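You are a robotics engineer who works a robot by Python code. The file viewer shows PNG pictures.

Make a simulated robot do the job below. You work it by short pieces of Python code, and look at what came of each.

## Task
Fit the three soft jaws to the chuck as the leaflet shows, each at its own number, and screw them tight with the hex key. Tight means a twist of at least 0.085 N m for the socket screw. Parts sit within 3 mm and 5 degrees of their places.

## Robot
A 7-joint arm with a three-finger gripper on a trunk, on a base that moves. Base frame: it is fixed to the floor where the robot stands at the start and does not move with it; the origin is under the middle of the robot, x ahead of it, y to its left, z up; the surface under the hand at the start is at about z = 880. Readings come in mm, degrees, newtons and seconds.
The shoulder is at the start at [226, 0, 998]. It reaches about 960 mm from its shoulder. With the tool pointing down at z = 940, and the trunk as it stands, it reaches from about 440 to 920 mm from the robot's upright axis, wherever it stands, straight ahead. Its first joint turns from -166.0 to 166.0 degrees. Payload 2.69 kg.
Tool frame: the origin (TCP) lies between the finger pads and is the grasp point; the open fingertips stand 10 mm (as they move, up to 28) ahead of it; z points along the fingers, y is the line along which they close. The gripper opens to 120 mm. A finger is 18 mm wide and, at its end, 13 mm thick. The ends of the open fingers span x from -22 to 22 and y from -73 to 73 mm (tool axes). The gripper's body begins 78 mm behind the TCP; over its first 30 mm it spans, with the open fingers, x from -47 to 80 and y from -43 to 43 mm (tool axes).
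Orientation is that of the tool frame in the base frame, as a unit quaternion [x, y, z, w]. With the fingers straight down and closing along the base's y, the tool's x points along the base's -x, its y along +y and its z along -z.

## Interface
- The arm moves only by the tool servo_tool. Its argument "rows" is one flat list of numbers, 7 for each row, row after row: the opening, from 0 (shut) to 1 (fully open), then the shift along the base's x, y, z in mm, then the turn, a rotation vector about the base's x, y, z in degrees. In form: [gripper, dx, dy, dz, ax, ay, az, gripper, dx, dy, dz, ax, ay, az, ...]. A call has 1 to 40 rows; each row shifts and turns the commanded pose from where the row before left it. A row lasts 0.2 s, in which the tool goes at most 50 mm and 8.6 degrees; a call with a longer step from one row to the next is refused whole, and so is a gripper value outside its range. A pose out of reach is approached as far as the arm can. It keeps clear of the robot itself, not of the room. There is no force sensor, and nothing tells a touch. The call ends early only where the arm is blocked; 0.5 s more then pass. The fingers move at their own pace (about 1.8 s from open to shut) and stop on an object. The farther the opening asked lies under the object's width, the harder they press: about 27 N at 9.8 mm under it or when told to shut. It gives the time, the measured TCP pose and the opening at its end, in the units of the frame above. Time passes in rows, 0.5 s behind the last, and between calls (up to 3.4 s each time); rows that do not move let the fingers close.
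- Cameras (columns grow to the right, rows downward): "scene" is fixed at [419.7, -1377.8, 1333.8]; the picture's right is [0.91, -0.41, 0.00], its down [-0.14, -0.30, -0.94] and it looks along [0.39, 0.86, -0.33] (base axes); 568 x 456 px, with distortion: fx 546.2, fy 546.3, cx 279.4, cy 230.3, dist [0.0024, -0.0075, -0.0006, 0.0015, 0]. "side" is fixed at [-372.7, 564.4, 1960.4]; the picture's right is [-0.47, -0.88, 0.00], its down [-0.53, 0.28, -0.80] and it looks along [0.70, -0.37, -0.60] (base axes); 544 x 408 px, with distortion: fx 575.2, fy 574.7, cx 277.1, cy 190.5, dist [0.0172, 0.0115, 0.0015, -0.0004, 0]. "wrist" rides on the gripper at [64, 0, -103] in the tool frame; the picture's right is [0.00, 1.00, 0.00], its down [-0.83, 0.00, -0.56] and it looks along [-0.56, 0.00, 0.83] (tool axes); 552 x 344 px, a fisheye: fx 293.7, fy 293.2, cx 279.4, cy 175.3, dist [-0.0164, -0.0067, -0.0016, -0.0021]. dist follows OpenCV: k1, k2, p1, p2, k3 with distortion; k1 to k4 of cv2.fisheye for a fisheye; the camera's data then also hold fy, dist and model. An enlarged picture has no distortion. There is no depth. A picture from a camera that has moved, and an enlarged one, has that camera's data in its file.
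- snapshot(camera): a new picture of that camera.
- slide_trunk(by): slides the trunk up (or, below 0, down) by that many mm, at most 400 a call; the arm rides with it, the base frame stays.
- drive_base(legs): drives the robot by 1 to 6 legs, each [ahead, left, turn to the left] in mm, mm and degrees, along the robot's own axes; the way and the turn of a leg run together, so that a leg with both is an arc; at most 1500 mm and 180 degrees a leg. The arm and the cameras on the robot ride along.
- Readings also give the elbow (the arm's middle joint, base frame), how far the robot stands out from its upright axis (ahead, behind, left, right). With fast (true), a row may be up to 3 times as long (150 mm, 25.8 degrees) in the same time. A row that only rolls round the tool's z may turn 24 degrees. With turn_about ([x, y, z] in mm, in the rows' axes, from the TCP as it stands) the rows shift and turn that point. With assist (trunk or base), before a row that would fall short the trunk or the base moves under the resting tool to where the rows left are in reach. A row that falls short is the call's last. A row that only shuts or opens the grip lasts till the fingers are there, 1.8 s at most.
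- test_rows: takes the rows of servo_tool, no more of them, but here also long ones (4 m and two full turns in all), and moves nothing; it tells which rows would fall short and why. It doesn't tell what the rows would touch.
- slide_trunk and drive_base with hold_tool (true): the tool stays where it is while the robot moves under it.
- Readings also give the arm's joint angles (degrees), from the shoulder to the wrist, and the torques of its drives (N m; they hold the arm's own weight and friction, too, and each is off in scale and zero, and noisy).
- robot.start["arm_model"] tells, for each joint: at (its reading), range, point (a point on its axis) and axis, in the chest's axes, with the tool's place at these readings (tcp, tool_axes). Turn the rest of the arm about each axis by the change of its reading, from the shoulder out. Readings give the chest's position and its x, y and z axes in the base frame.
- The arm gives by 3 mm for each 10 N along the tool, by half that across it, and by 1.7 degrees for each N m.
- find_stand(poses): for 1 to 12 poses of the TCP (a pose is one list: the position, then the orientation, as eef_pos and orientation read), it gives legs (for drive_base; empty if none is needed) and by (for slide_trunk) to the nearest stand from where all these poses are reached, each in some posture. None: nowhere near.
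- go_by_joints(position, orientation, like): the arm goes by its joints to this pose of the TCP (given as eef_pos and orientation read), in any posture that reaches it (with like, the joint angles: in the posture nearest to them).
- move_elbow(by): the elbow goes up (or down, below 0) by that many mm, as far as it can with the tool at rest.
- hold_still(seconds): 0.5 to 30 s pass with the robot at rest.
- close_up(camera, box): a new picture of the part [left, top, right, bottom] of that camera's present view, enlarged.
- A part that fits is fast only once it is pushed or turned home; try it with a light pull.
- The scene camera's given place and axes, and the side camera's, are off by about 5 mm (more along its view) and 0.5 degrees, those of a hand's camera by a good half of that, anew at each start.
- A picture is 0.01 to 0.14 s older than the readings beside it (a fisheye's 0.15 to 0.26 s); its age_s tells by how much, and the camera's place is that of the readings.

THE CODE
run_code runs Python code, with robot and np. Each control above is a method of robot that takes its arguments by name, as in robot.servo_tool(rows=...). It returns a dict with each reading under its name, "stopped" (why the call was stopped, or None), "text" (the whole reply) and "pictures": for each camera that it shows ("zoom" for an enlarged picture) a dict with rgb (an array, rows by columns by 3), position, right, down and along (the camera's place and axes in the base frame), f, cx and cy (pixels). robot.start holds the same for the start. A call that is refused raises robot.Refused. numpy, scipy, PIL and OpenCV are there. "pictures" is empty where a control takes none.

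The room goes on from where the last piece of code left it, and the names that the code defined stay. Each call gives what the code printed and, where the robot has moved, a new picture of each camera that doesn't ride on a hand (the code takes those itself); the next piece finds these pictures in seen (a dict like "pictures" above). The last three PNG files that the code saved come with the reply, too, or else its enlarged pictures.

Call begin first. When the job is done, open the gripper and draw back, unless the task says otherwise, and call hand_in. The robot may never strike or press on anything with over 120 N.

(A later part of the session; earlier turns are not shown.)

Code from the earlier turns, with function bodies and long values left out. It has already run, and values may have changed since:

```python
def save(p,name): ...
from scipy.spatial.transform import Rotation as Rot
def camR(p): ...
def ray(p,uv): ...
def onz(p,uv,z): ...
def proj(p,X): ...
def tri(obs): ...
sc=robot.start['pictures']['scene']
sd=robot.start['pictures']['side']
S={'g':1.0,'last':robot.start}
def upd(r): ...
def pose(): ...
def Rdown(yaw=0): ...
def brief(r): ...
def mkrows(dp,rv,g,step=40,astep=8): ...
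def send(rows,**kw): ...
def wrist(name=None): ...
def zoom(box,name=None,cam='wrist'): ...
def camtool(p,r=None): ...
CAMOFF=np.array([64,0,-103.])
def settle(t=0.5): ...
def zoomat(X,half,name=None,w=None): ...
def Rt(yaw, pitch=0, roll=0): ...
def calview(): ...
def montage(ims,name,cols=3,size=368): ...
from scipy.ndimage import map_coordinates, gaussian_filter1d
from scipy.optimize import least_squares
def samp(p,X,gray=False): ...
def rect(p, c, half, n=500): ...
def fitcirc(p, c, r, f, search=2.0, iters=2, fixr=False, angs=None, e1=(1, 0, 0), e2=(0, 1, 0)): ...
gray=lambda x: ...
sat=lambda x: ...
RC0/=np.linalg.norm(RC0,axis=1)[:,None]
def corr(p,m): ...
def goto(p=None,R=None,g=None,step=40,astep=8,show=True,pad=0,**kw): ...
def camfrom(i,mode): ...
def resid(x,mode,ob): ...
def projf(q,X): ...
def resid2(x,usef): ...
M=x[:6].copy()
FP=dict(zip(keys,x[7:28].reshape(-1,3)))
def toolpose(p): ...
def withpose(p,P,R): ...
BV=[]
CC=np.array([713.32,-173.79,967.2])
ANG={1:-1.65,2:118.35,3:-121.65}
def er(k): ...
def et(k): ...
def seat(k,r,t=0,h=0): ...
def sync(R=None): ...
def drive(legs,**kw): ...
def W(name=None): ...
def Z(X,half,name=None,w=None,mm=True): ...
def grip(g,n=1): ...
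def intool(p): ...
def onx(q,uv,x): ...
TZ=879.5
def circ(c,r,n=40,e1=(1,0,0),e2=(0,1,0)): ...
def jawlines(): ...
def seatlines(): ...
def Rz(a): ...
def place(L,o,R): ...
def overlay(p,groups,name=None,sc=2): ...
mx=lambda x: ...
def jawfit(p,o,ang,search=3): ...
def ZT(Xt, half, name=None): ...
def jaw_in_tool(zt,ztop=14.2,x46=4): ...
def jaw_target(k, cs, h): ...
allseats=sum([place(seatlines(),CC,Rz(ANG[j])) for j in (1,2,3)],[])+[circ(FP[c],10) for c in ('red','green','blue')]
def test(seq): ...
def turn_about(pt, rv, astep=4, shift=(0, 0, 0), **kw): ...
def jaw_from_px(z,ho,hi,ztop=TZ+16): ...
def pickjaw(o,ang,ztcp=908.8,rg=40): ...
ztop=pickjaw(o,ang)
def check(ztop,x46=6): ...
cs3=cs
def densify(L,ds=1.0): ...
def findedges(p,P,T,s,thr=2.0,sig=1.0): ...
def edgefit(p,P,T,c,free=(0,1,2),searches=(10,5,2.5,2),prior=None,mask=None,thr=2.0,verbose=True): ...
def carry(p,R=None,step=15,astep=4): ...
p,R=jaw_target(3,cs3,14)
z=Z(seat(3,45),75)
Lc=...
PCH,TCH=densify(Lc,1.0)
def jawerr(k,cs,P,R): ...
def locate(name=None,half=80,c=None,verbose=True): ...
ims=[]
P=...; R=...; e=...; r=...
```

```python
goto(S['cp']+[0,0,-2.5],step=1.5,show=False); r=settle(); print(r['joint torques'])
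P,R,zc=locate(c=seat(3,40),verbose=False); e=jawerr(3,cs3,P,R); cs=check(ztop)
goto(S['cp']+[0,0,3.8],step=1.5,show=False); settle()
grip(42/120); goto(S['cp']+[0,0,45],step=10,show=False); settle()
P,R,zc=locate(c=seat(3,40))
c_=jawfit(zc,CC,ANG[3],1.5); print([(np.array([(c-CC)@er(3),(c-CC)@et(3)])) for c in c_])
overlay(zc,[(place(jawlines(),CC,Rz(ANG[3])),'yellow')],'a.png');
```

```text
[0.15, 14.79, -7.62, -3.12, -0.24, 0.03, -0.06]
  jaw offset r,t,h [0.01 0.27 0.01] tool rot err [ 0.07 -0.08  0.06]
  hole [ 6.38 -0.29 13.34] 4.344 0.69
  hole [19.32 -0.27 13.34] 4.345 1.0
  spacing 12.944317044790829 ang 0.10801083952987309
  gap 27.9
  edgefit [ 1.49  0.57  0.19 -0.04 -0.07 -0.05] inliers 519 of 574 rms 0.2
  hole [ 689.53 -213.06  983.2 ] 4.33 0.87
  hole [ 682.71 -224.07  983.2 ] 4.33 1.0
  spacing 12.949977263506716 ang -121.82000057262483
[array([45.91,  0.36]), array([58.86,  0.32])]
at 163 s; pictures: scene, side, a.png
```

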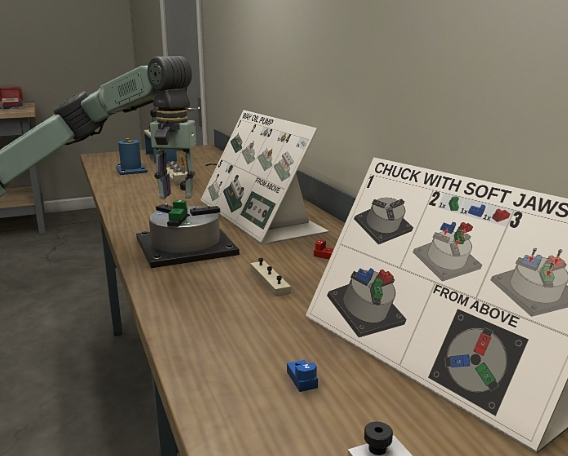

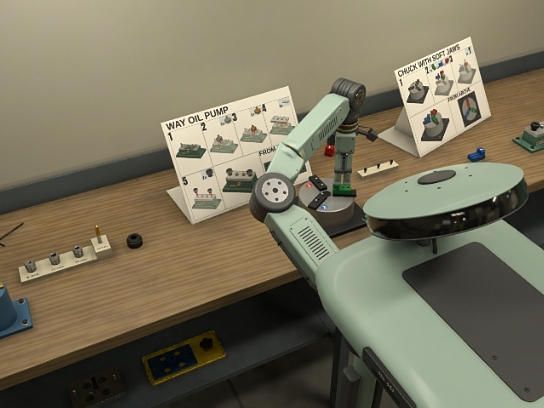

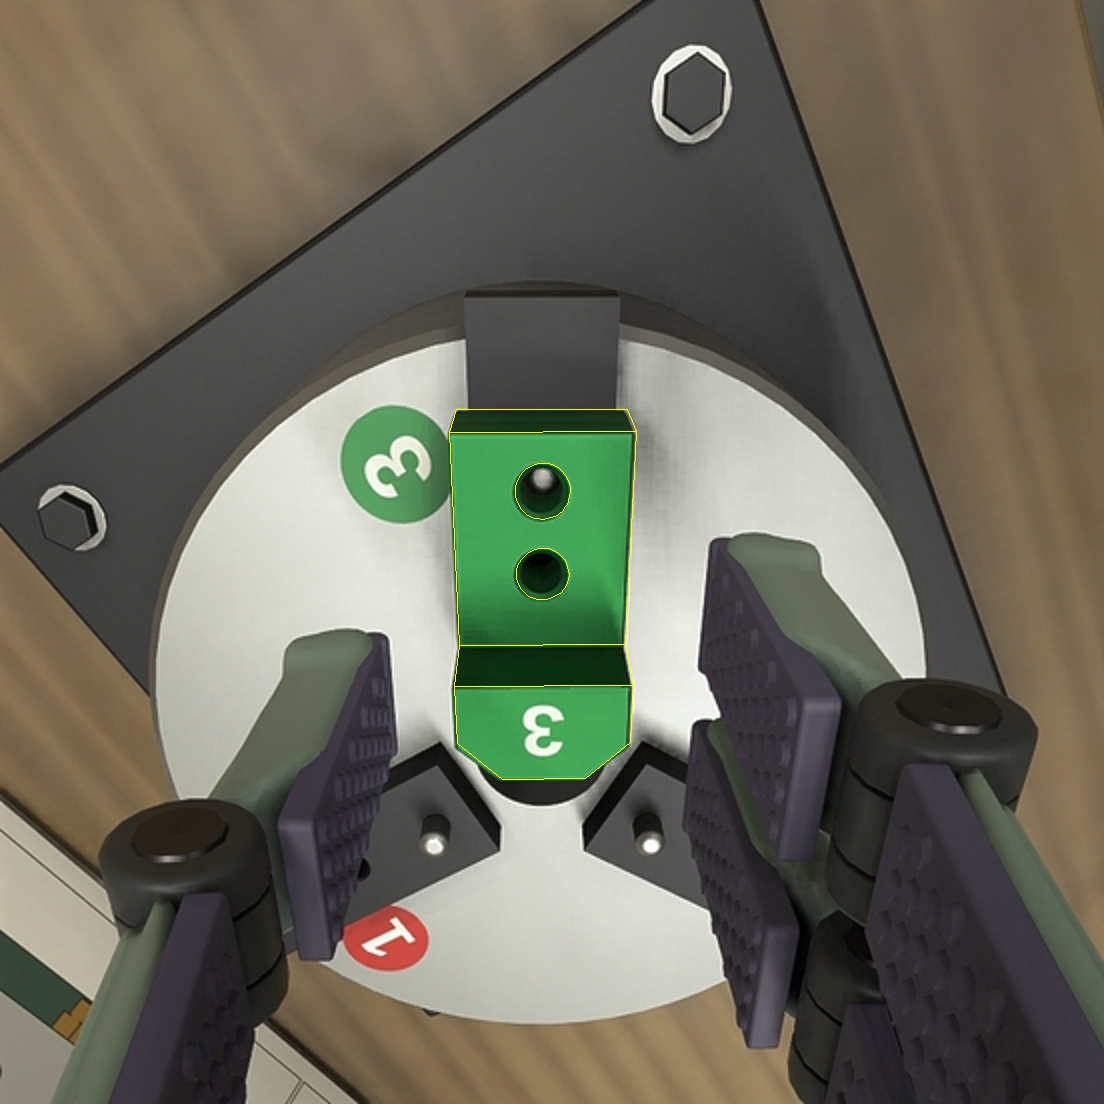

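```python
goto([660,-200,1060],Rdown(90),show=False); goto([640,-50,1060],Rdown(135),show=False)
drive([[0,-760,0]])
goto([700,-783,990],Rdown(180)); settle()
w=W('a.png'); z=Z([729,-783,895],60,'b.png')
```

```text
base [-3.3, -755.4, -0.4] tcp [ 637.56 -805.98 1060.18] chest [121.0, -753.2, 996.8]
t 174.4 pos [ 700.8 -784.7  990.3] eul [180.     0.11   0.11] gap 41.6 stop None 
   q [-50.1, 114.3, 76.8, 96.5, 63.8, 99.4, -51.6] tau [-1.09, 15.56, -10.0, -4.53, 0.15, -0.18, -0.01]
at 175 s; pictures: scene, side, a.png, b.png
```

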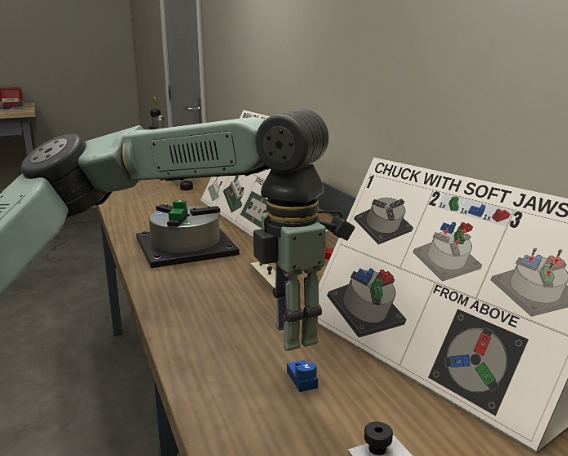

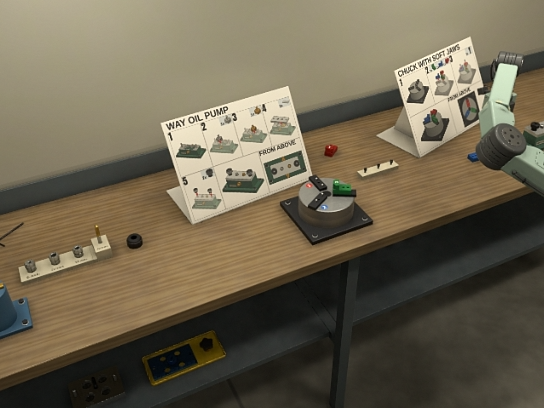

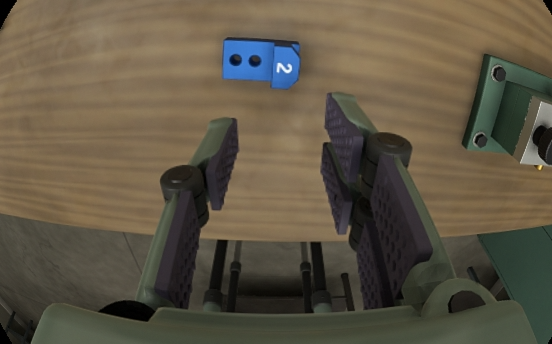

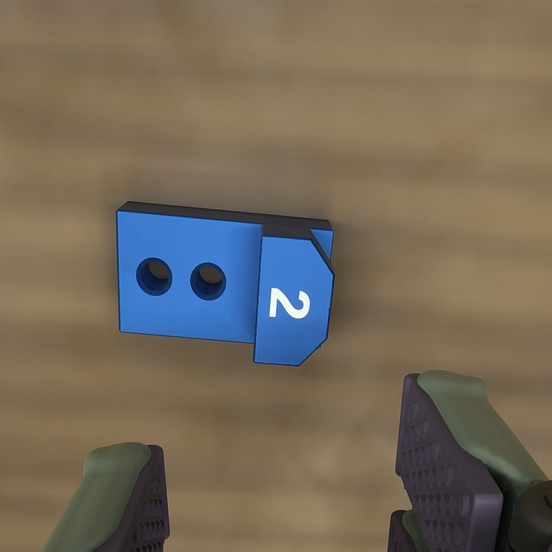

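```python
o,ang=jaw_from_px(z,(154,277),(208,281)); print(o,ang)
gp=o+Rz(ang).apply([40,0,0])
goto([gp[0],gp[1],955],Rdown(ang-180),g=50/120); r=settle()
z=Z(gp+[0,0,16],45); cs=jawfit(z,o,ang)
overlay(z,[(place(jawlines(),o,Rz(ang)),'yellow')],'a.png',1);
```

```text
hole [ 722.32 -766.71  895.5 ] 4.35 1.0
  hole [ 723.44 -753.76  895.5 ] 4.35 1.0
  spacing 13.001389709926867 ang 85.0639777512004
[ 718.36 -812.54  879.5 ] 85.0639777512004
t 177.5 pos [ 722.8 -773.8  953.6] eul [-95.27   0.25  -0.07] gap 49.9 stop None 
   q [-49.4, 112.4, 81.5, 95.3, 66.6, 95.9, -133.6] tau [-0.7, 16.83, -10.39, -3.91, 0.02, -0.14, -0.02]
  hole [ 723.49 -766.93  895.5 ] 4.35 0.91
  hole [ 724.59 -754.03  895.5 ] 4.35 1.0
  spacing 12.950317556961437 ang 85.13340119493735
at 178 s; pictures: scene, side, a.png
```

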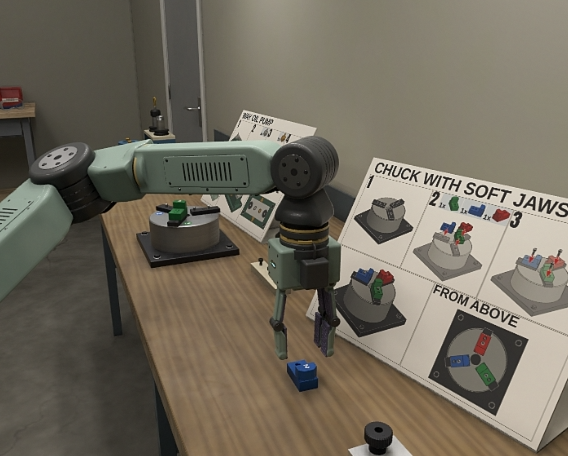

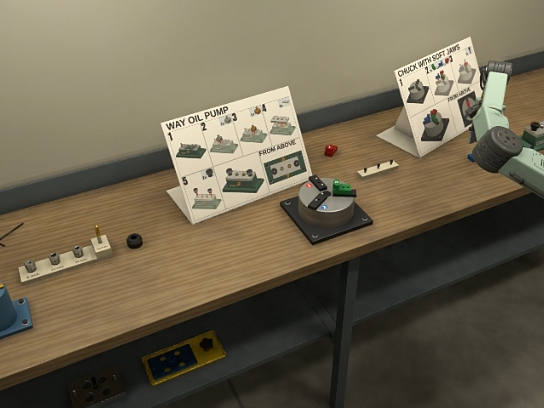

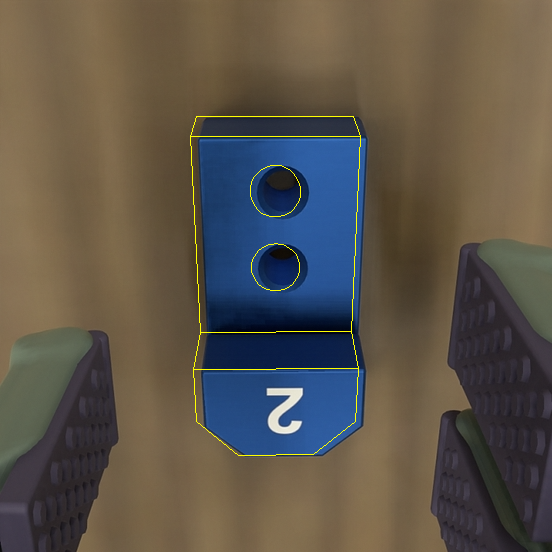

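```python
o=o+[0.5,-0.1,0]
ztop=pickjaw(o,ang); ims=[]; cs=check(ztop)
goto(S['cp']+[0,0,18],step=4,show=False); settle(2); cs2=check(ztop)
print(S['last']['elbow'])
if S['last']['finger_gap']>25:
    carry([700,-772,928]); drive([[0,330,0]]); cs2=check(ztop)
montage(ims,'a.png',3,400)
p,R=jaw_target(2,cs2,14); print(p)
test([(S['cp']+[0,0,120],S['cR']),(p+[0,0,40],R),(p,R),(p-[0,0,16],R)]);
```

```text
t 181.6 pos [ 722.  -774.2  908.9] eul [-95.27   0.17  -0.15] gap 28.0 stop None 
   q [-49.8, 109.0, 84.6, 98.8, 70.2, 92.2, -135.0] tau [-0.1, 16.68, -10.2, -4.18, -0.02, -0.08, -0.06]
ztop 13.362778751392511
  hole [ 7.19  0.58 13.36] 3.445 0.39
  hole [19.58 -0.23 13.36] 4.362 0.61
  spacing 12.410423641267366 ang -3.7302899547453405
  gap 28.0
  hole [ 6.66 -0.26 13.36] 4.35 0.43
  hole [19.57 -0.22 13.36] 4.37 0.62
  spacing 12.904777332327193 ang 0.1373056802143024
  gap 28.0
[468.2, -518.3, 1124.8]
base [-3.1, -422.2, 0.0] tcp [ 701.15 -443.8   927.98] chest [123.1, -424.3, 997.5]
  hole [ 6.65 -0.25 13.36] 4.343 0.69
  hole [19.59 -0.23 13.36] 4.345 1.0
  spacing 12.943617749478305 ang 0.10660664528460177
  gap 28.0
[ 694.86 -139.06 1010.56]
every row is in reach
at 190 s; pictures: scene, side, a.png
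```

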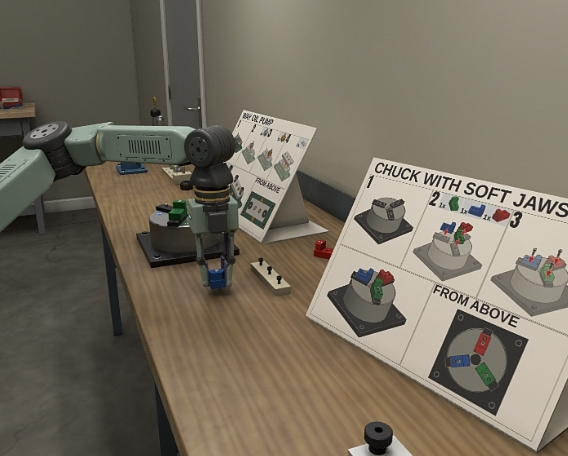

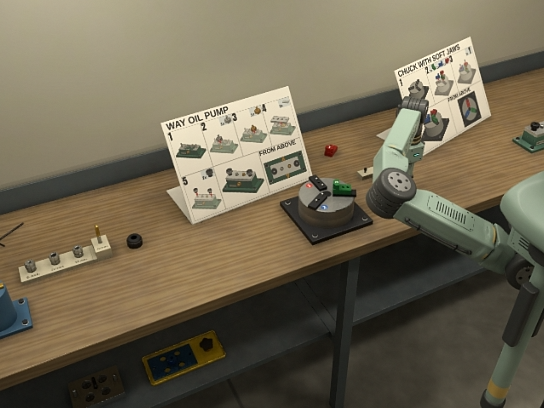

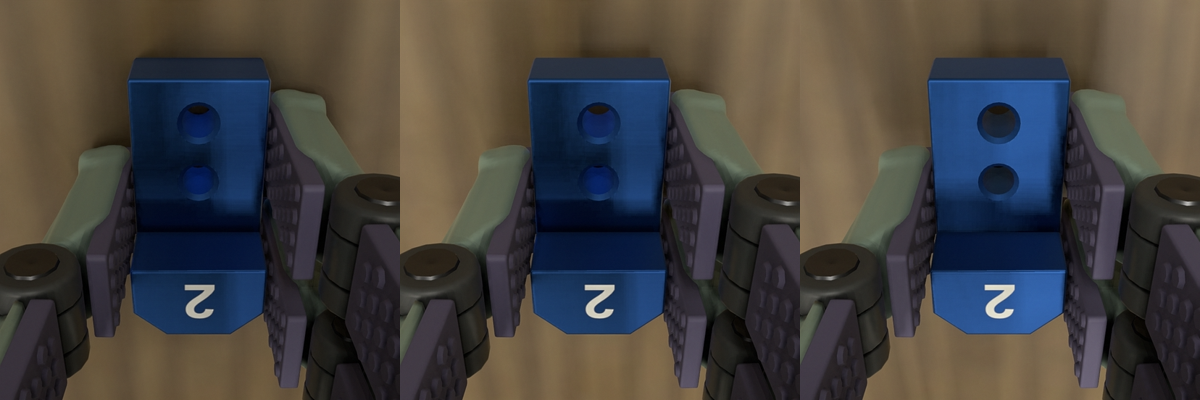

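```python
def hoverjaw(k,cs):
    p,R=jaw_target(k,cs,14)
    carry([p[0],p[1],1045],R); carry(p,R,step=8); r=settle(); brief(r)
    P,R,zc=locate(c=seat(k,40)); e=jawerr(k,cs,P,R)
    goto(S['cp']-e+[0,0,9],step=3,show=False); settle()
    P,R,zc=locate('a.png',c=seat(k,40)); return jawerr(k,cs,P,R)
carry([700,-400,1045]); e=hoverjaw(2,cs2); cs=check(ztop)
```

```text
t 198.5 pos [ 694.8 -138.1 1008.3] eul [-61.85  -0.06   0.1 ] gap 28.0 stop None 
   q [-74.0, 113.3, 79.8, 77.9, 68.8, 104.0, -126.9] tau [-0.13, 18.56, -9.74, -4.2, 0.05, -0.08, -0.03]
  edgefit [-0.29 -0.88  0.55  0.09  0.03  0.05] inliers 471 of 525 rms 0.2
  jaw offset r,t,h [ 0.48 -0.79 13.23] tool rot err [-0.    0.01  0.06]
  edgefit [ 0.15 -1.26  0.16  0.02 -0.06 -0.02] inliers 467 of 529 rms 0.19
  jaw offset r,t,h [0.61 0.1  9.28] tool rot err [ 0.02 -0.    0.02]
  hole [ 6.65 -0.25 13.36] 4.341 0.74
  hole [19.6  -0.22 13.36] 4.347 1.0
  spacing 12.946221709206545 ang 0.15368287106239223
  gap 28.0
at 200 s; pictures: scene, side, a.png
```

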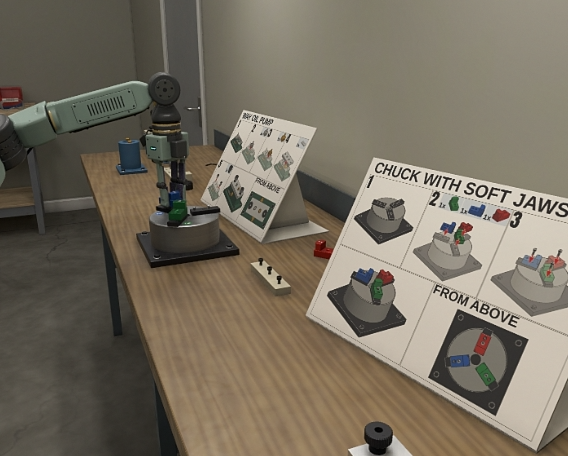

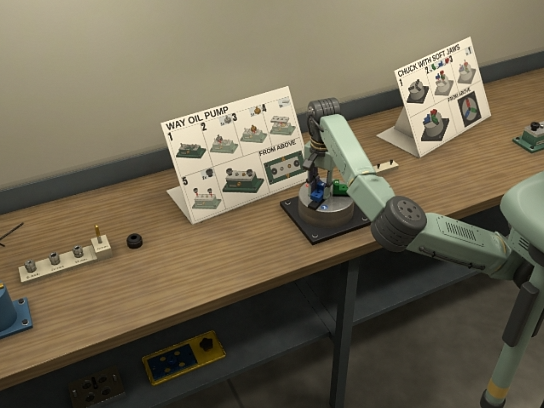

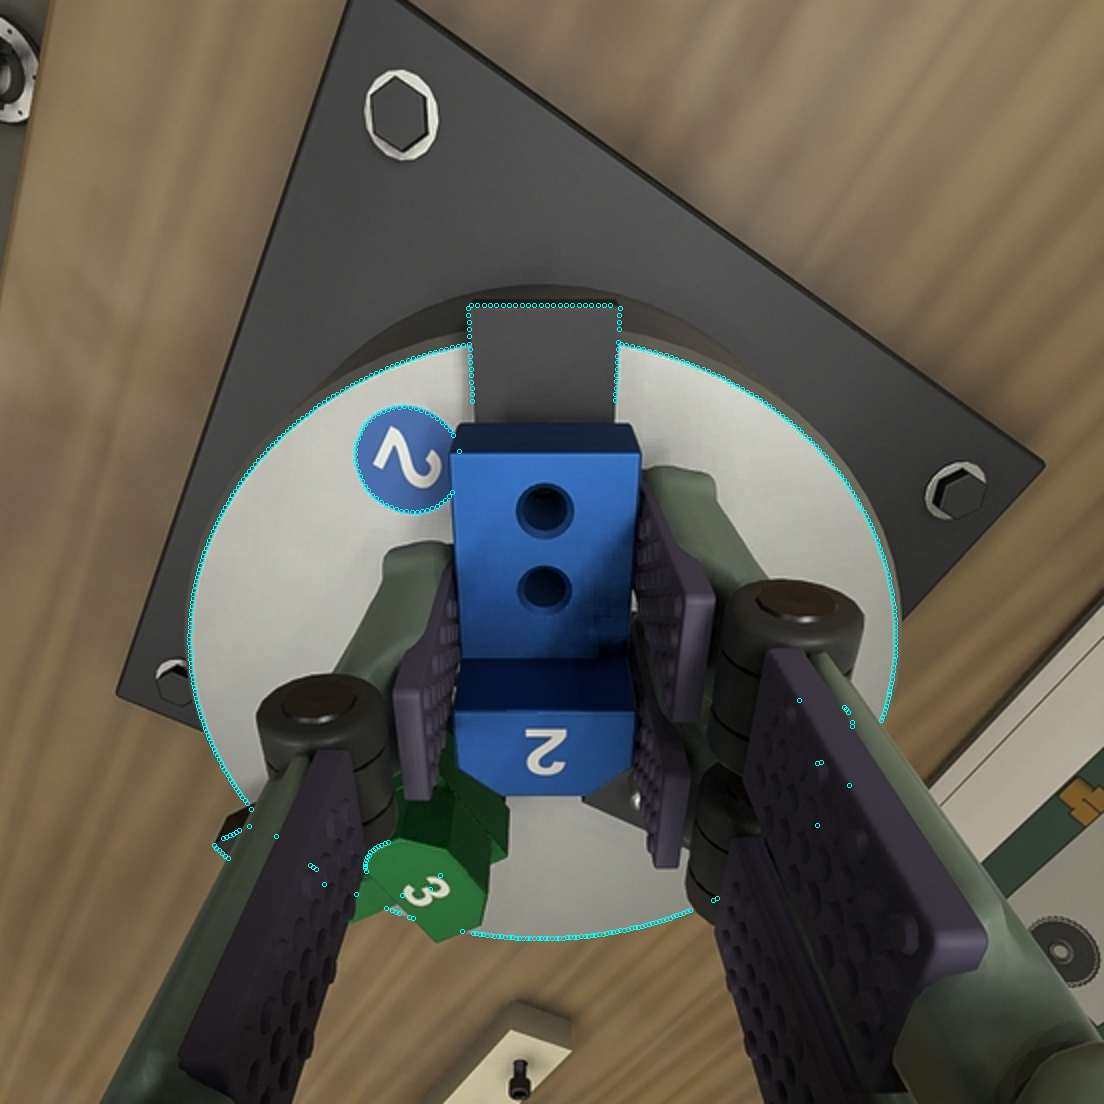

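```python
def seatjaw(k,csx,ztop,e):
    global ims; ims=[]
    goto(S['cp']-e*[1,1,0]+[0,0,8-e[2]],show=False); settle()
    P,R,zc=locate(c=seat(k,40),verbose=False); e=jawerr(k,csx,P,R)
    for h in (4,0.5,-3.5):
        d=np.array([0,0,h-e[2]])
        if h==4: d[:2]=-e[:2]*0.7
        goto(S['cp']+d,step=1.5,show=False); r=settle(); print(r['joint torques'])
        P,R,zc=locate(c=seat(k,40),verbose=False); e=jawerr(k,csx,P,R); cs=check(ztop)
        if e[2]>max(h,0)+1.5 or np.linalg.norm(cs[1]-csx[1])>0.5: print('blocked'); montage(ims,'a.png',3,500); return False
    goto(S['cp']+[0,0,3.3],step=1.5,show=False); settle()
    grip(40/120); goto(S['cp']+[0,0,50],step=10,show=False); settle()
    P,R,zc=locate(c=seat(k,40))
    c_=jawfit(zc,CC,ANG[k],1.5); print([(np.array([(c-CC)@er(k),(c-CC)@et(k)])) for c in c_])
    overlay(zc,[(place(jawlines(),CC,Rz(ANG[k])),'yellow')],'a.png'); return True
seatjaw(2,cs2,ztop,e)
```

```text
jaw offset r,t,h [0.62 0.04 7.97] tool rot err [-0.03  0.02  0.06]
[0.25, 19.1, -10.35, -3.94, 0.16, -0.3, -0.02]
  jaw offset r,t,h [-0.21 -0.46  3.78] tool rot err [-0.04  0.04  0.08]
  hole [ 6.65 -0.26 13.36] 4.342 0.79
  hole [19.6  -0.22 13.36] 4.343 1.0
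  spacing 12.948759259260717 ang 0.16172417631295868
  gap 28.0
[-0.05, 18.8, -9.8, -3.95, 0.14, -0.13, -0.04]
  jaw offset r,t,h [-0.17 -0.46  1.23] tool rot err [-0.    0.01  0.05]
  hole [ 6.65 -0.26 13.36] 4.342 0.79
  hole [19.6  -0.22 13.36] 4.344 1.0
  spacing 12.94385970785305 ang 0.15903314622315864
  gap 28.0
[0.11, 15.94, -7.28, -3.06, -0.01, -0.01, -0.04]
  jaw offset r,t,h [-0.17 -0.41 -0.08] tool rot err [-0.12 -0.05  0.08]
  hole [ 6.66 -0.25 13.36] 4.34 0.8
  hole [19.6  -0.22 13.36] 4.343 1.0
  spacing 12.943632748529673 ang 0.1445558701717304
  gap 28.0
  edgefit [ 1.05 -0.99 -0.14 -0.05  0.16  0.14] inliers 460 of 535 rms 0.19
  hole [ 691.5  -133.71  983.2 ] 4.32 0.93
  hole [ 685.4 -122.3  983.2] 4.32 1.0
  spacing 12.943118899430909 ang 118.124384743302
[array([45.63,  0.17]), array([58.57,  0.12])]
at 210 s; pictures: scene, side, a.png
```

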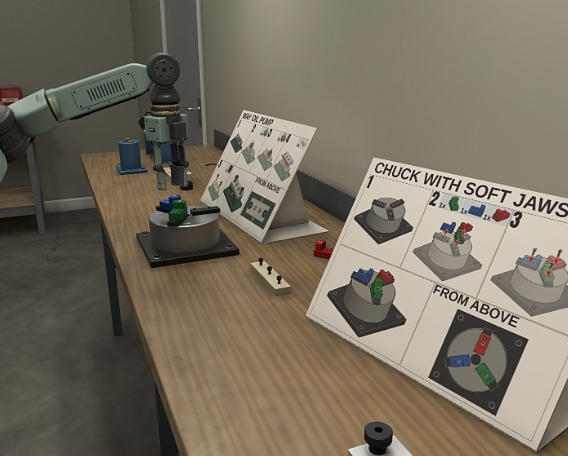

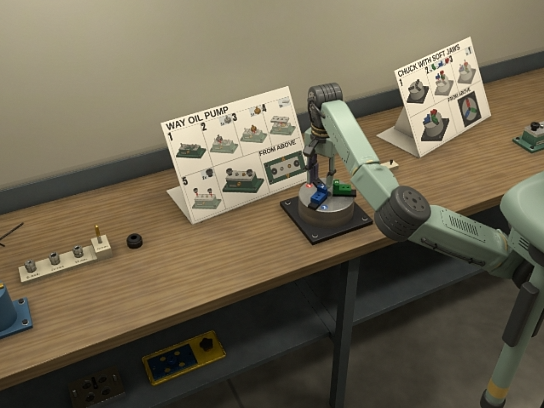

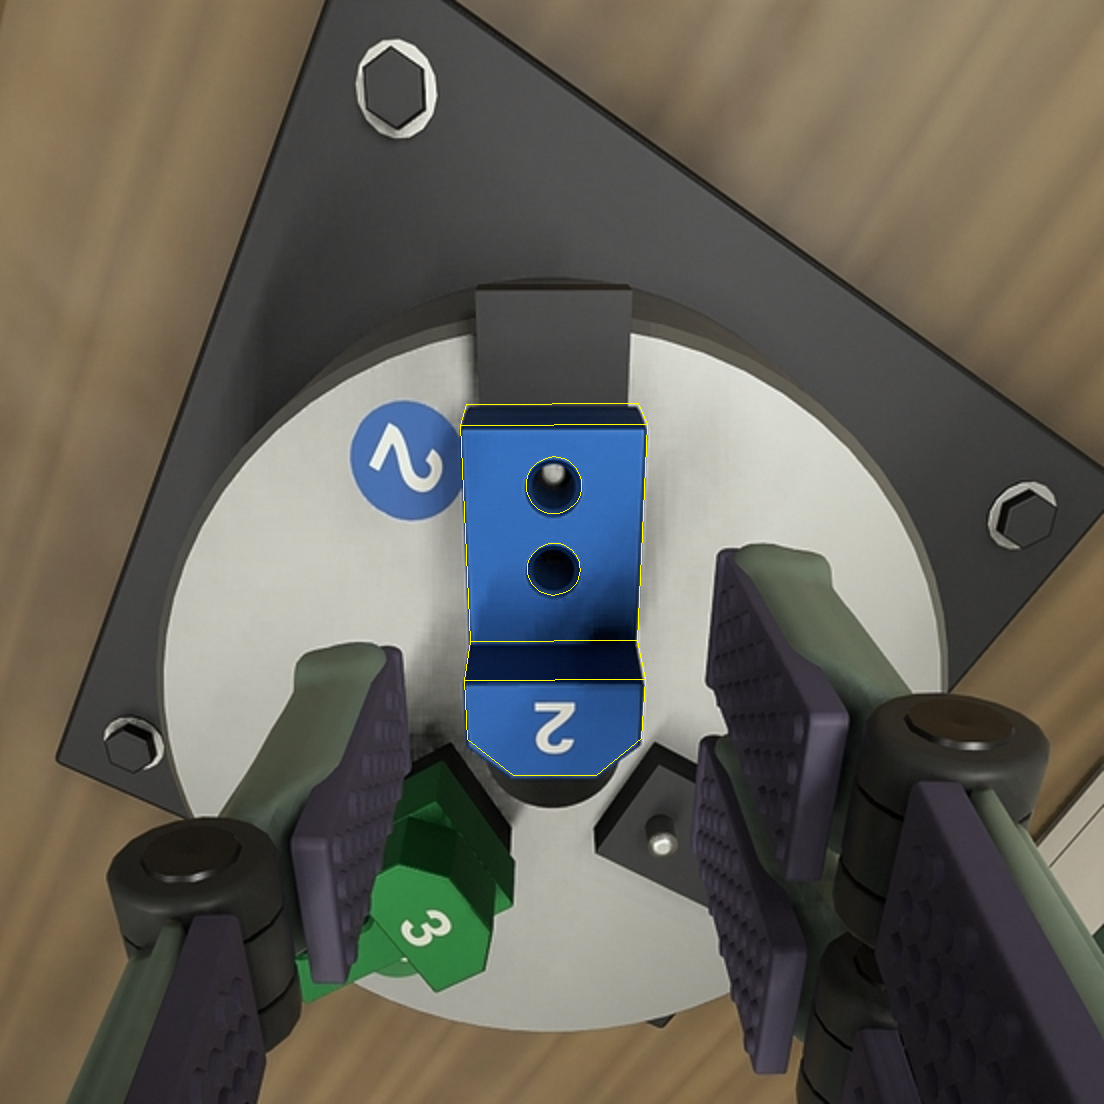

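```python
print('L1 top right',tri([(sc,(317,127)),(sd,(288,86))]),'top left',tri([(sc,(243,110)),(sd,(160,123))]),'bottom right',tri([(sc,(262,241)),(sd,(311,178))]))
print('L2 top left',tri([(sc,(373,157)),(sd,(394,69))]),'bottom left',tri([(sc,(306,316)),(sd,(421,157))]))
goto([690,-200,1060],show=False); goto([690,-330,1060],Rdown(200),show=False); goto([690,-380,1060],Rdown(100),show=False); goto([740,-400,1040],Rdown(0)); settle()
w=W('a.png'); z=Z([984,-366,895],70,'b.png'); z2=Z([823,-443,900],80,'c.png')
```

```text
L1 top right (array([1038.25, -225.18, 1139.29]), [1.41, 1.41]) top left (array([1011.36,  197.7 , 1135.81]), [3.16, 3.16]) bottom right (array([ 891.84, -232.66,  876.59]), [2.44, 2.44])
L2 top left (array([ 965.33, -576.91, 1143.46]), [6.11, 6.11]) bottom left (array([ 816.51, -617.6 ,  879.26]), [3.98, 3.98])
t 219.4 pos [ 738.1 -397.7 1040.6] eul [-0.46  0.34  0.  ] gap 39.6 stop None 
   q [-47.3, 109.4, 68.9, 82.3, 71.8, 112.6, 137.8] tau [0.04, 17.75, -9.54, -3.39, 0.11, 0.02, -0.02]
at 220 s; pictures: scene, side, a.png, b.png, c.png
```

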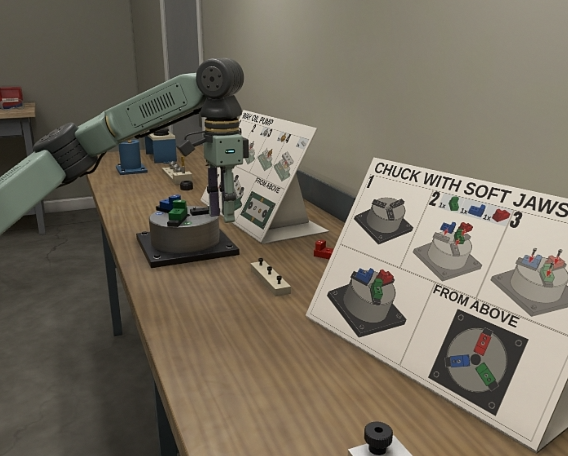

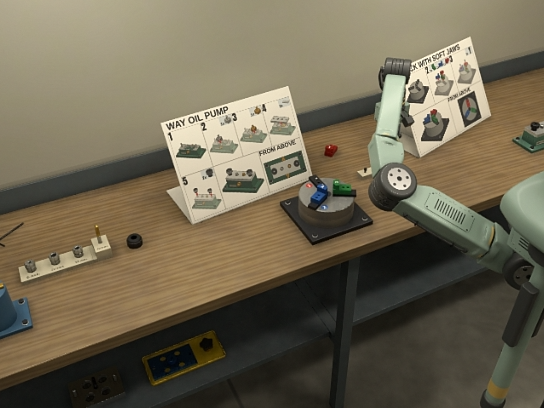

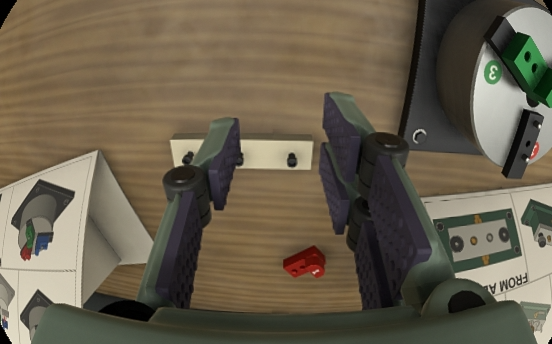

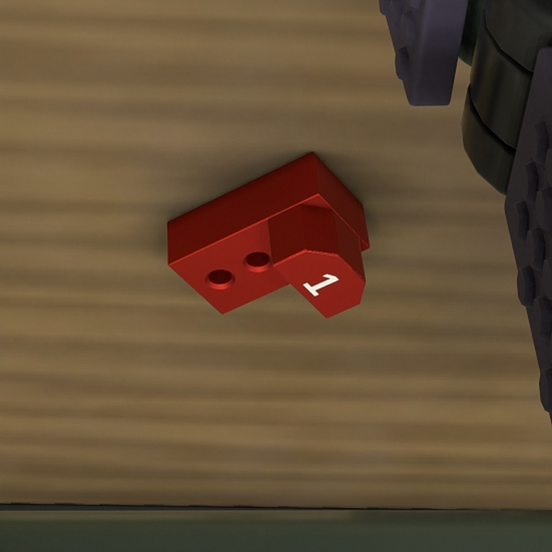

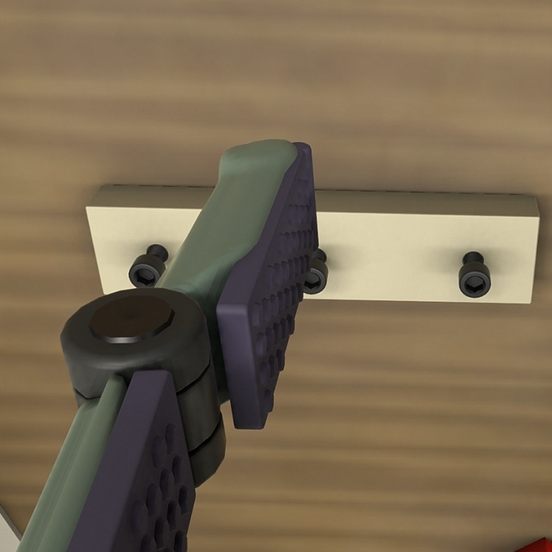

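```python
a_,b_=onz(z,[(259,261),(220,278)],TZ+16); d=b_-a_; ang=np.degrees(np.arctan2(d[1],d[0])); o=a_-Rz(ang).apply([46,0,16]); print(a_,ang,np.linalg.norm(d))
goto([690,-380,1030],Rdown(ang+180),show=False)
drive([[160,-40,0]]); print(S['last']['elbow'],S['last']['stands out'])
gp=o+Rz(ang).apply([40,0,0])
test([([gp[0],gp[1],1000],Rdown(ang-180)),([gp[0],gp[1],908],Rdown(ang-180))]);
goto([gp[0],gp[1],1000],Rdown(ang-180),g=50/120,step=20,show=False); goto([gp[0],gp[1],960],step=15); r=settle(); print(r['elbow'])
z=Z(gp+[0,0,16],45)
overlay(z,[(place(jawlines(),o,Rz(ang)),'yellow')],'a.png',1);
```

```text
[ 987.74 -367.41  895.5 ] -55.68604280559402 13.174711056769276
base [156.3, -464.0, -0.0] tcp [ 849.83 -417.54 1030.93] chest [282.6, -463.4, 996.2]
[573.6, -205.1, 1170.5] [752.0, 306.0, 331.0, 306.0]
every row is in reach
t 228.9 pos [ 984.9 -362.2  958.9] eul [124.05  -0.01   0.26] gap 49.6 stop None 
   q [-44.7, 109.4, 86.7, 66.4, 73.4, 100.6, 32.1] tau [-0.35, 21.0, -9.38, -3.63, -0.03, -0.03, 0.01]
[648.7, -251.8, 1120.2]
at 229 s; pictures: scene, side, a.png
```

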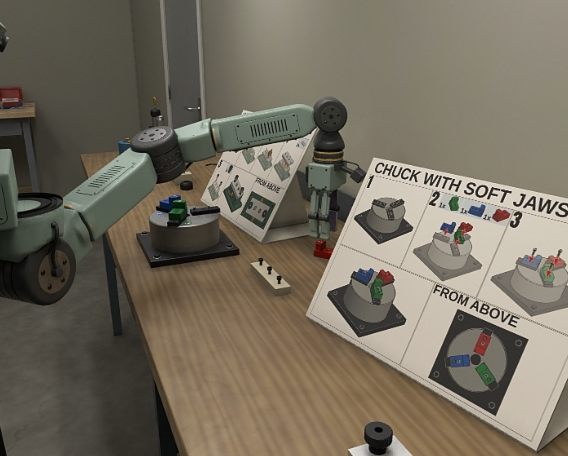

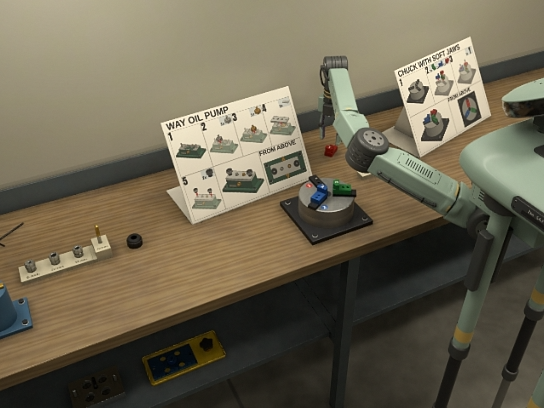

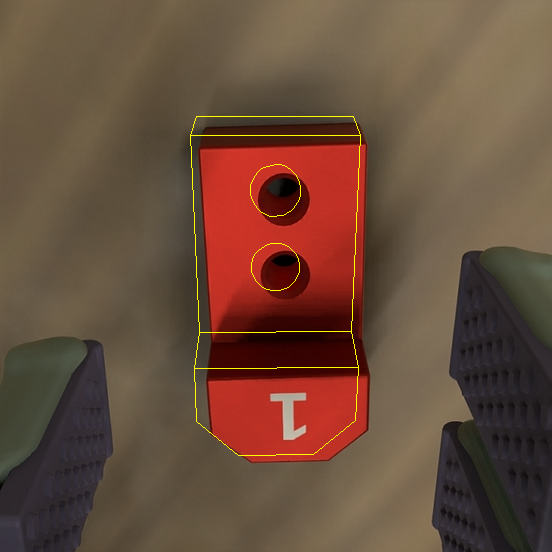

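```python
o,ang=jaw_from_px(z,(283,199),(285,274)); print(o,ang)
ztop=pickjaw(o,ang); print(S['last']['elbow']); ims=[]; cs=check(ztop)
goto(S['cp']+[0,0,18],step=4,show=False); settle(2); cs1=check(ztop)
montage(ims,'a.png',2,400)
p,R=jaw_target(1,cs1,14); print(p)
test([([900,-360,1045],S['cR']),([780,-330,1045],R),(p+[0,0,40],R),(p,R),(p-[0,0,16],R)]);
```

```text
hole [ 985.62 -367.2   895.5 ] 4.35 0.86
  hole [ 993.18 -377.72  895.5 ] 4.34 1.0
  spacing 12.959063576049138 ang -54.25847843022241
[ 958.73 -329.85  879.5 ] -54.25847843022241
t 233.2 pos [ 980.8 -361.2  907.9] eul [125.49   0.    -0.  ] gap 28.0 stop None 
   q [-46.8, 105.9, 88.7, 71.8, 75.3, 96.2, 28.6] tau [-0.08, 20.68, -9.54, -2.98, -0.03, -0.05, -0.02]
ztop 13.214605662911367
[645.5, -237.6, 1095.6]
  hole [ 7.59 -0.24 13.21] 4.334 0.86
  hole [20.51 -0.2  13.21] 4.335 1.0
  spacing 12.920573923426383 ang 0.16654587741422525
  gap 28.0
  hole [ 7.59 -0.24 13.21] 4.334 0.72
  hole [20.51 -0.2  13.21] 4.333 1.0
  spacing 12.919665877441496 ang 0.18136662635899478
  gap 28.0
[ 751.7  -175.11 1010.41]
every row is in reach
at 238 s; pictures: scene, side, a.png
```

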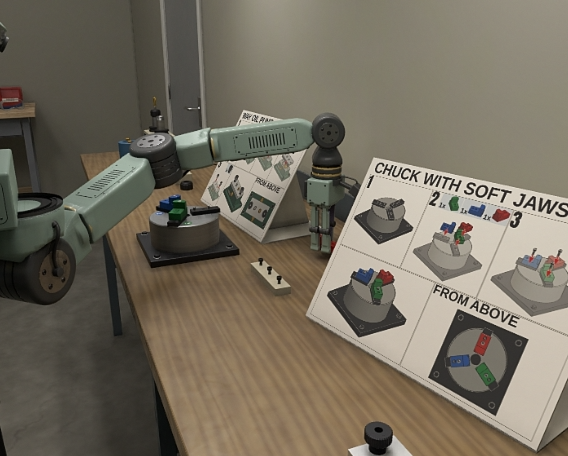

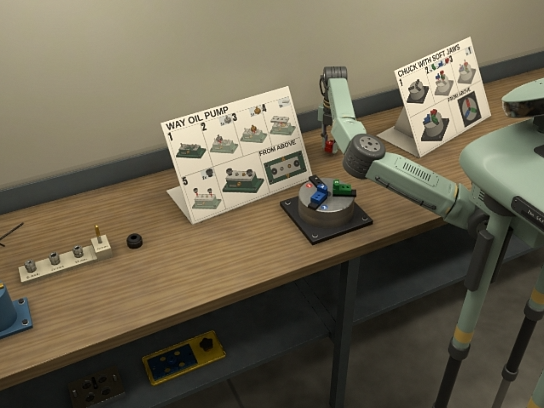

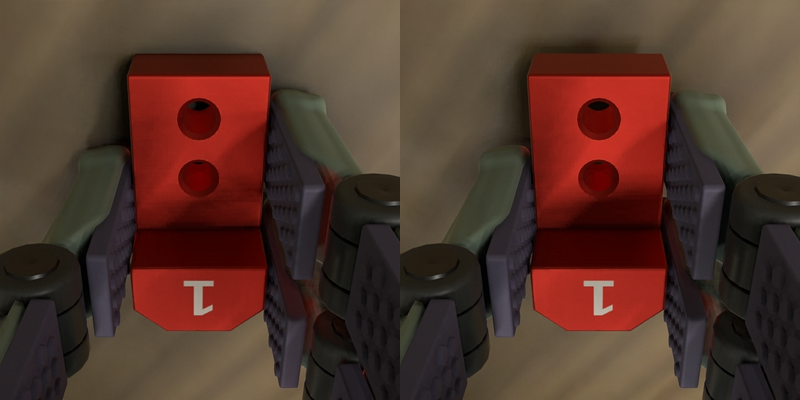

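```python
ztop=13.45; cs1=check(ztop,7.5)
carry([920,-350,935]); carry([860,-330,1000]); carry([770,-290,1045],R)
print(S['last']['finger_gap'])
e=hoverjaw(1,cs1); cs=check(ztop,7.5)
```

```text
hole [ 7.47 -0.24 13.45] 4.344 0.72
  hole [20.43 -0.19 13.45] 4.344 1.0
  spacing 12.957930423709085 ang 0.19130727928711622
  gap 28.0
28.0
t 248.5 pos [ 750.5 -174.3 1009.5] eul [177.94  -0.     0.11] gap 28.0 stop None 
   q [-90.8, 109.5, 69.5, 96.8, 67.3, 106.8, -11.1] tau [-0.13, 16.45, -10.14, -4.26, 0.03, -0.1, -0.06]
  edgefit [ 0.65  0.26  0.74 -0.14 -0.05  0.02] inliers 484 of 567 rms 0.23
  jaw offset r,t,h [ 0.53  1.41 12.59] tool rot err [ 0.26 -0.03 -0.06]
  edgefit [-0.76 -1.28  0.36 -0.09 -0.    0.04] inliers 479 of 580 rms 0.21
  jaw offset r,t,h [0.16 0.01 9.06] tool rot err [ 0.14 -0.03 -0.09]
  hole [ 7.49 -0.23 13.45] 4.347 0.74
  hole [20.43 -0.19 13.45] 4.348 0.74
  spacing 12.94134390791822 ang 0.16839629378530402
  gap 28.0
at 250 s; pictures: scene, side, a.png
```

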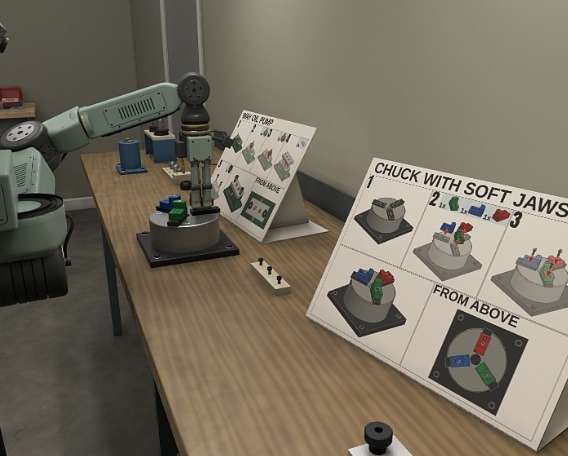

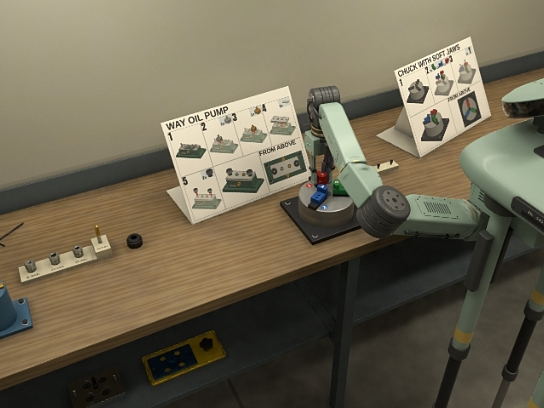

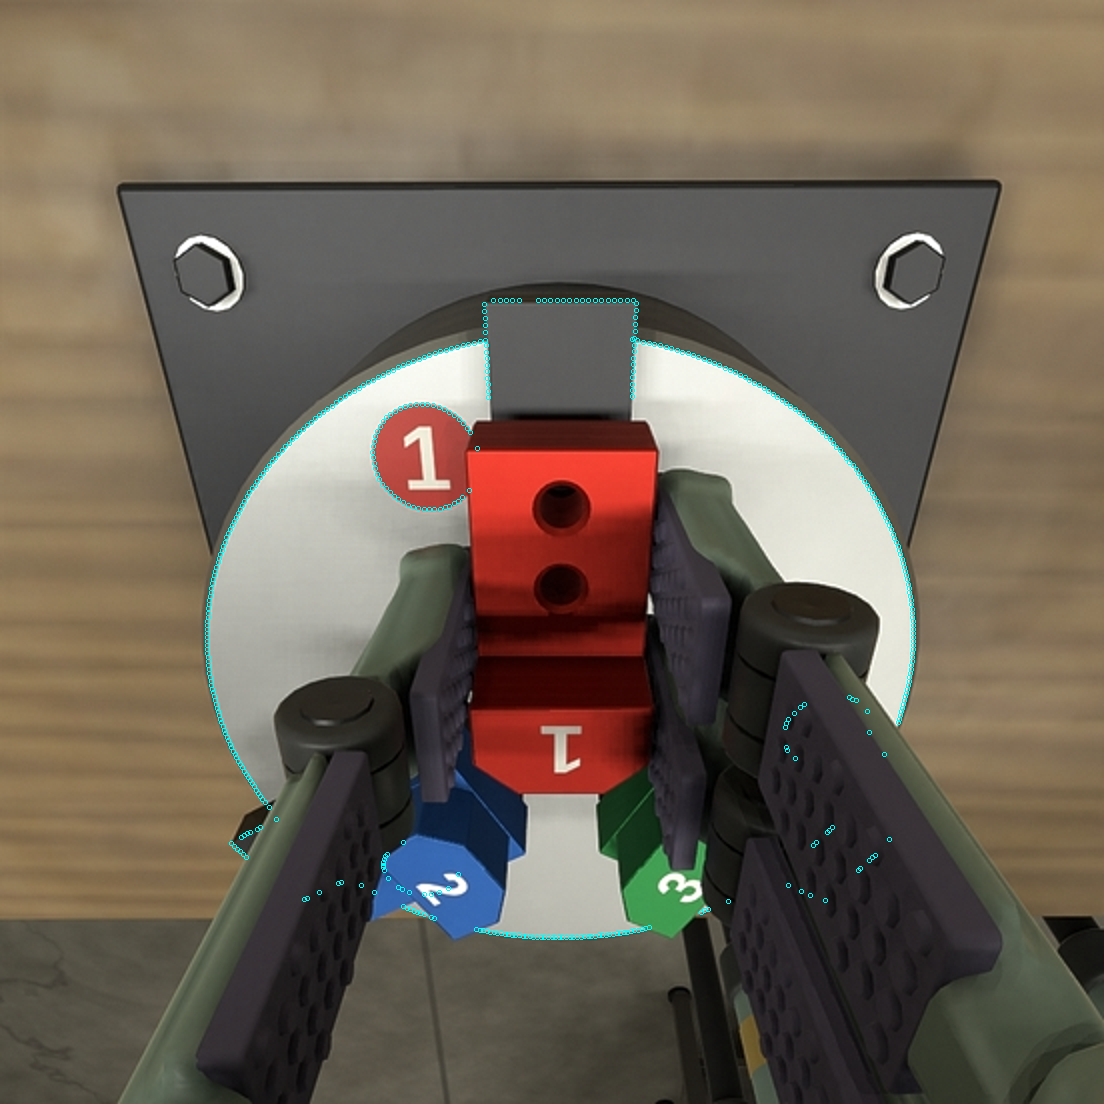

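```python
def check(ztop,x46=7.5):
    zt=ZT([0,0,14],40)[0]; cs=jaw_in_tool(zt,ztop,x46); ims.append(zt['rgb']); print('  gap',S['last']['finger_gap']); return cs
print(seatjaw(1,cs1,ztop,e))
```

```text
jaw offset r,t,h [0.19 0.05 8.79] tool rot err [ 0.16 -0.04 -0.09]
[-0.31, 16.11, -9.76, -4.27, 0.05, -0.17, -0.04]
  jaw offset r,t,h [ 0.26 -0.03  3.45] tool rot err [ 0.16  0.01 -0.09]
  hole [ 7.49 -0.23 13.45] 4.346 0.74
  hole [20.44 -0.19 13.45] 4.343 0.73
  spacing 12.948430234631024 ang 0.17157582167877508
  gap 28.0
[-0.16, 16.02, -10.11, -4.12, 0.03, -0.15, -0.08]
  jaw offset r,t,h [ 0.22 -0.11  0.68] tool rot err [ 0.16 -0.02 -0.09]
  hole [ 7.49 -0.23 13.45] 4.345 0.74
  hole [20.43 -0.19 13.45] 4.342 0.73
  spacing 12.947604033379793 ang 0.16842932911014666
  gap 28.0
[-0.24, 14.09, -7.47, -2.7, -0.11, -0.09, -0.04]
  jaw offset r,t,h [ 0.25 -0.17  0.01] tool rot err [ 0.19  0.05 -0.09]
  hole [ 7.48 -0.23 13.45] 4.353 0.56
  hole [20.44 -0.2  13.45] 4.345 0.74
  spacing 12.958134146723713 ang 0.1622037031532718
  gap 28.0
  edgefit [ 0.76  0.31  0.6  -0.08 -0.12  0.05] inliers 475 of 538 rms 0.18
  hole [ 759.69 -175.18  983.2 ] 4.33 0.66
  hole [ 772.63 -175.6   983.2 ] 4.32 1.0
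  spacing 12.94906598337554 ang -1.8631506193516818
[array([46.39, -0.06]), array([59.34, -0.1 ])]
True
at 260 s; pictures: scene, side, a.png
```

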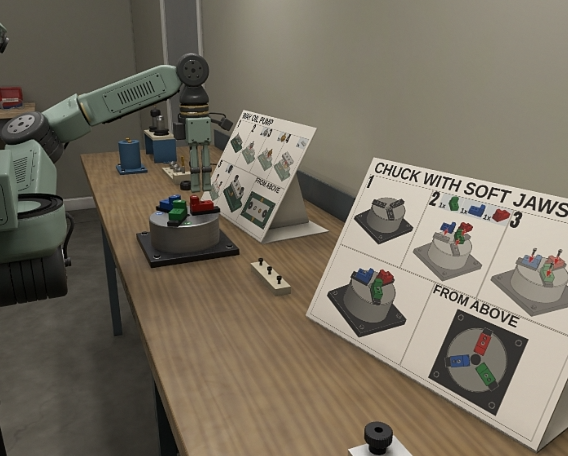

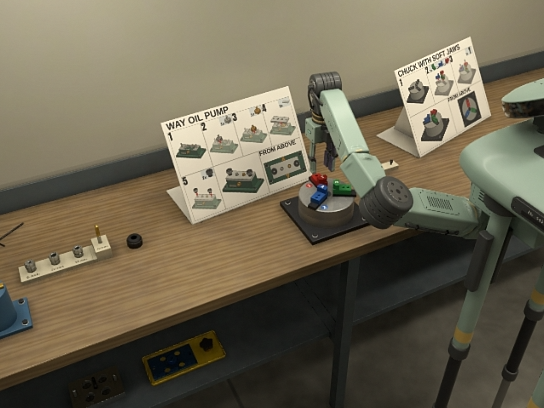

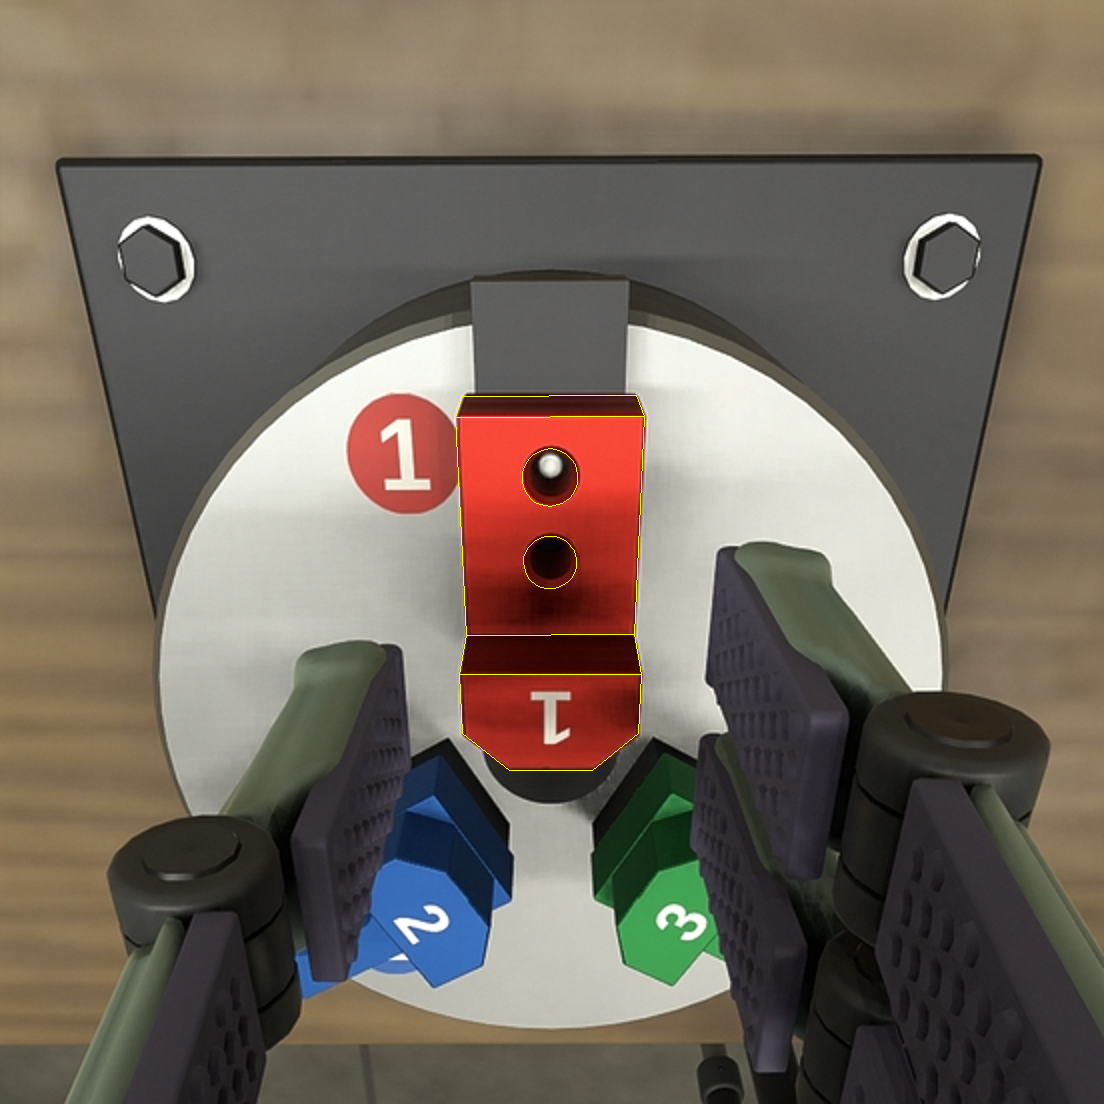

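```python
zoom([430,35,485,95],'b.png',cam='side')
goto([760,-330,1060],Rdown(120),show=False)
SC=np.array([823,-443,905.]); sv=[]
for yaw,off,zz in [(90,25,975),(0,25,975),(0,-30,990),(180,25,975)]:
    if yaw==180: goto(SC*[1,1,0]+[0,0,985],Rdown(90),show=False)
    goto(SC*[1,1,0]+[0,0,zz]+Rdown(yaw).apply([off,0,0]),Rdown(yaw),g=80/120,show=False); r=settle(); print(r['joint angles'])
    w=W(); sv.append((w,Z(SC,72,w=w),Z(SC,16,w=w)))
montage([v[1]['rgb'] for v in sv],'a.png',2,552); montage([v[2]['rgb'] for v in sv],'c.png',2,552)
```

```text
[-56.9, 107.6, 70.5, 106.7, 67.3, 102.5, 35.0]
[-62.9, 106.8, 68.4, 111.4, 66.0, 102.6, 125.9]
[-56.2, 108.0, 71.2, 99.5, 68.5, 104.3, 131.2]
[-58.9, 114.8, 77.7, 101.1, 63.1, 96.4, -46.3]
at 274 s; pictures: scene, side, b.png, a.png, c.png
```

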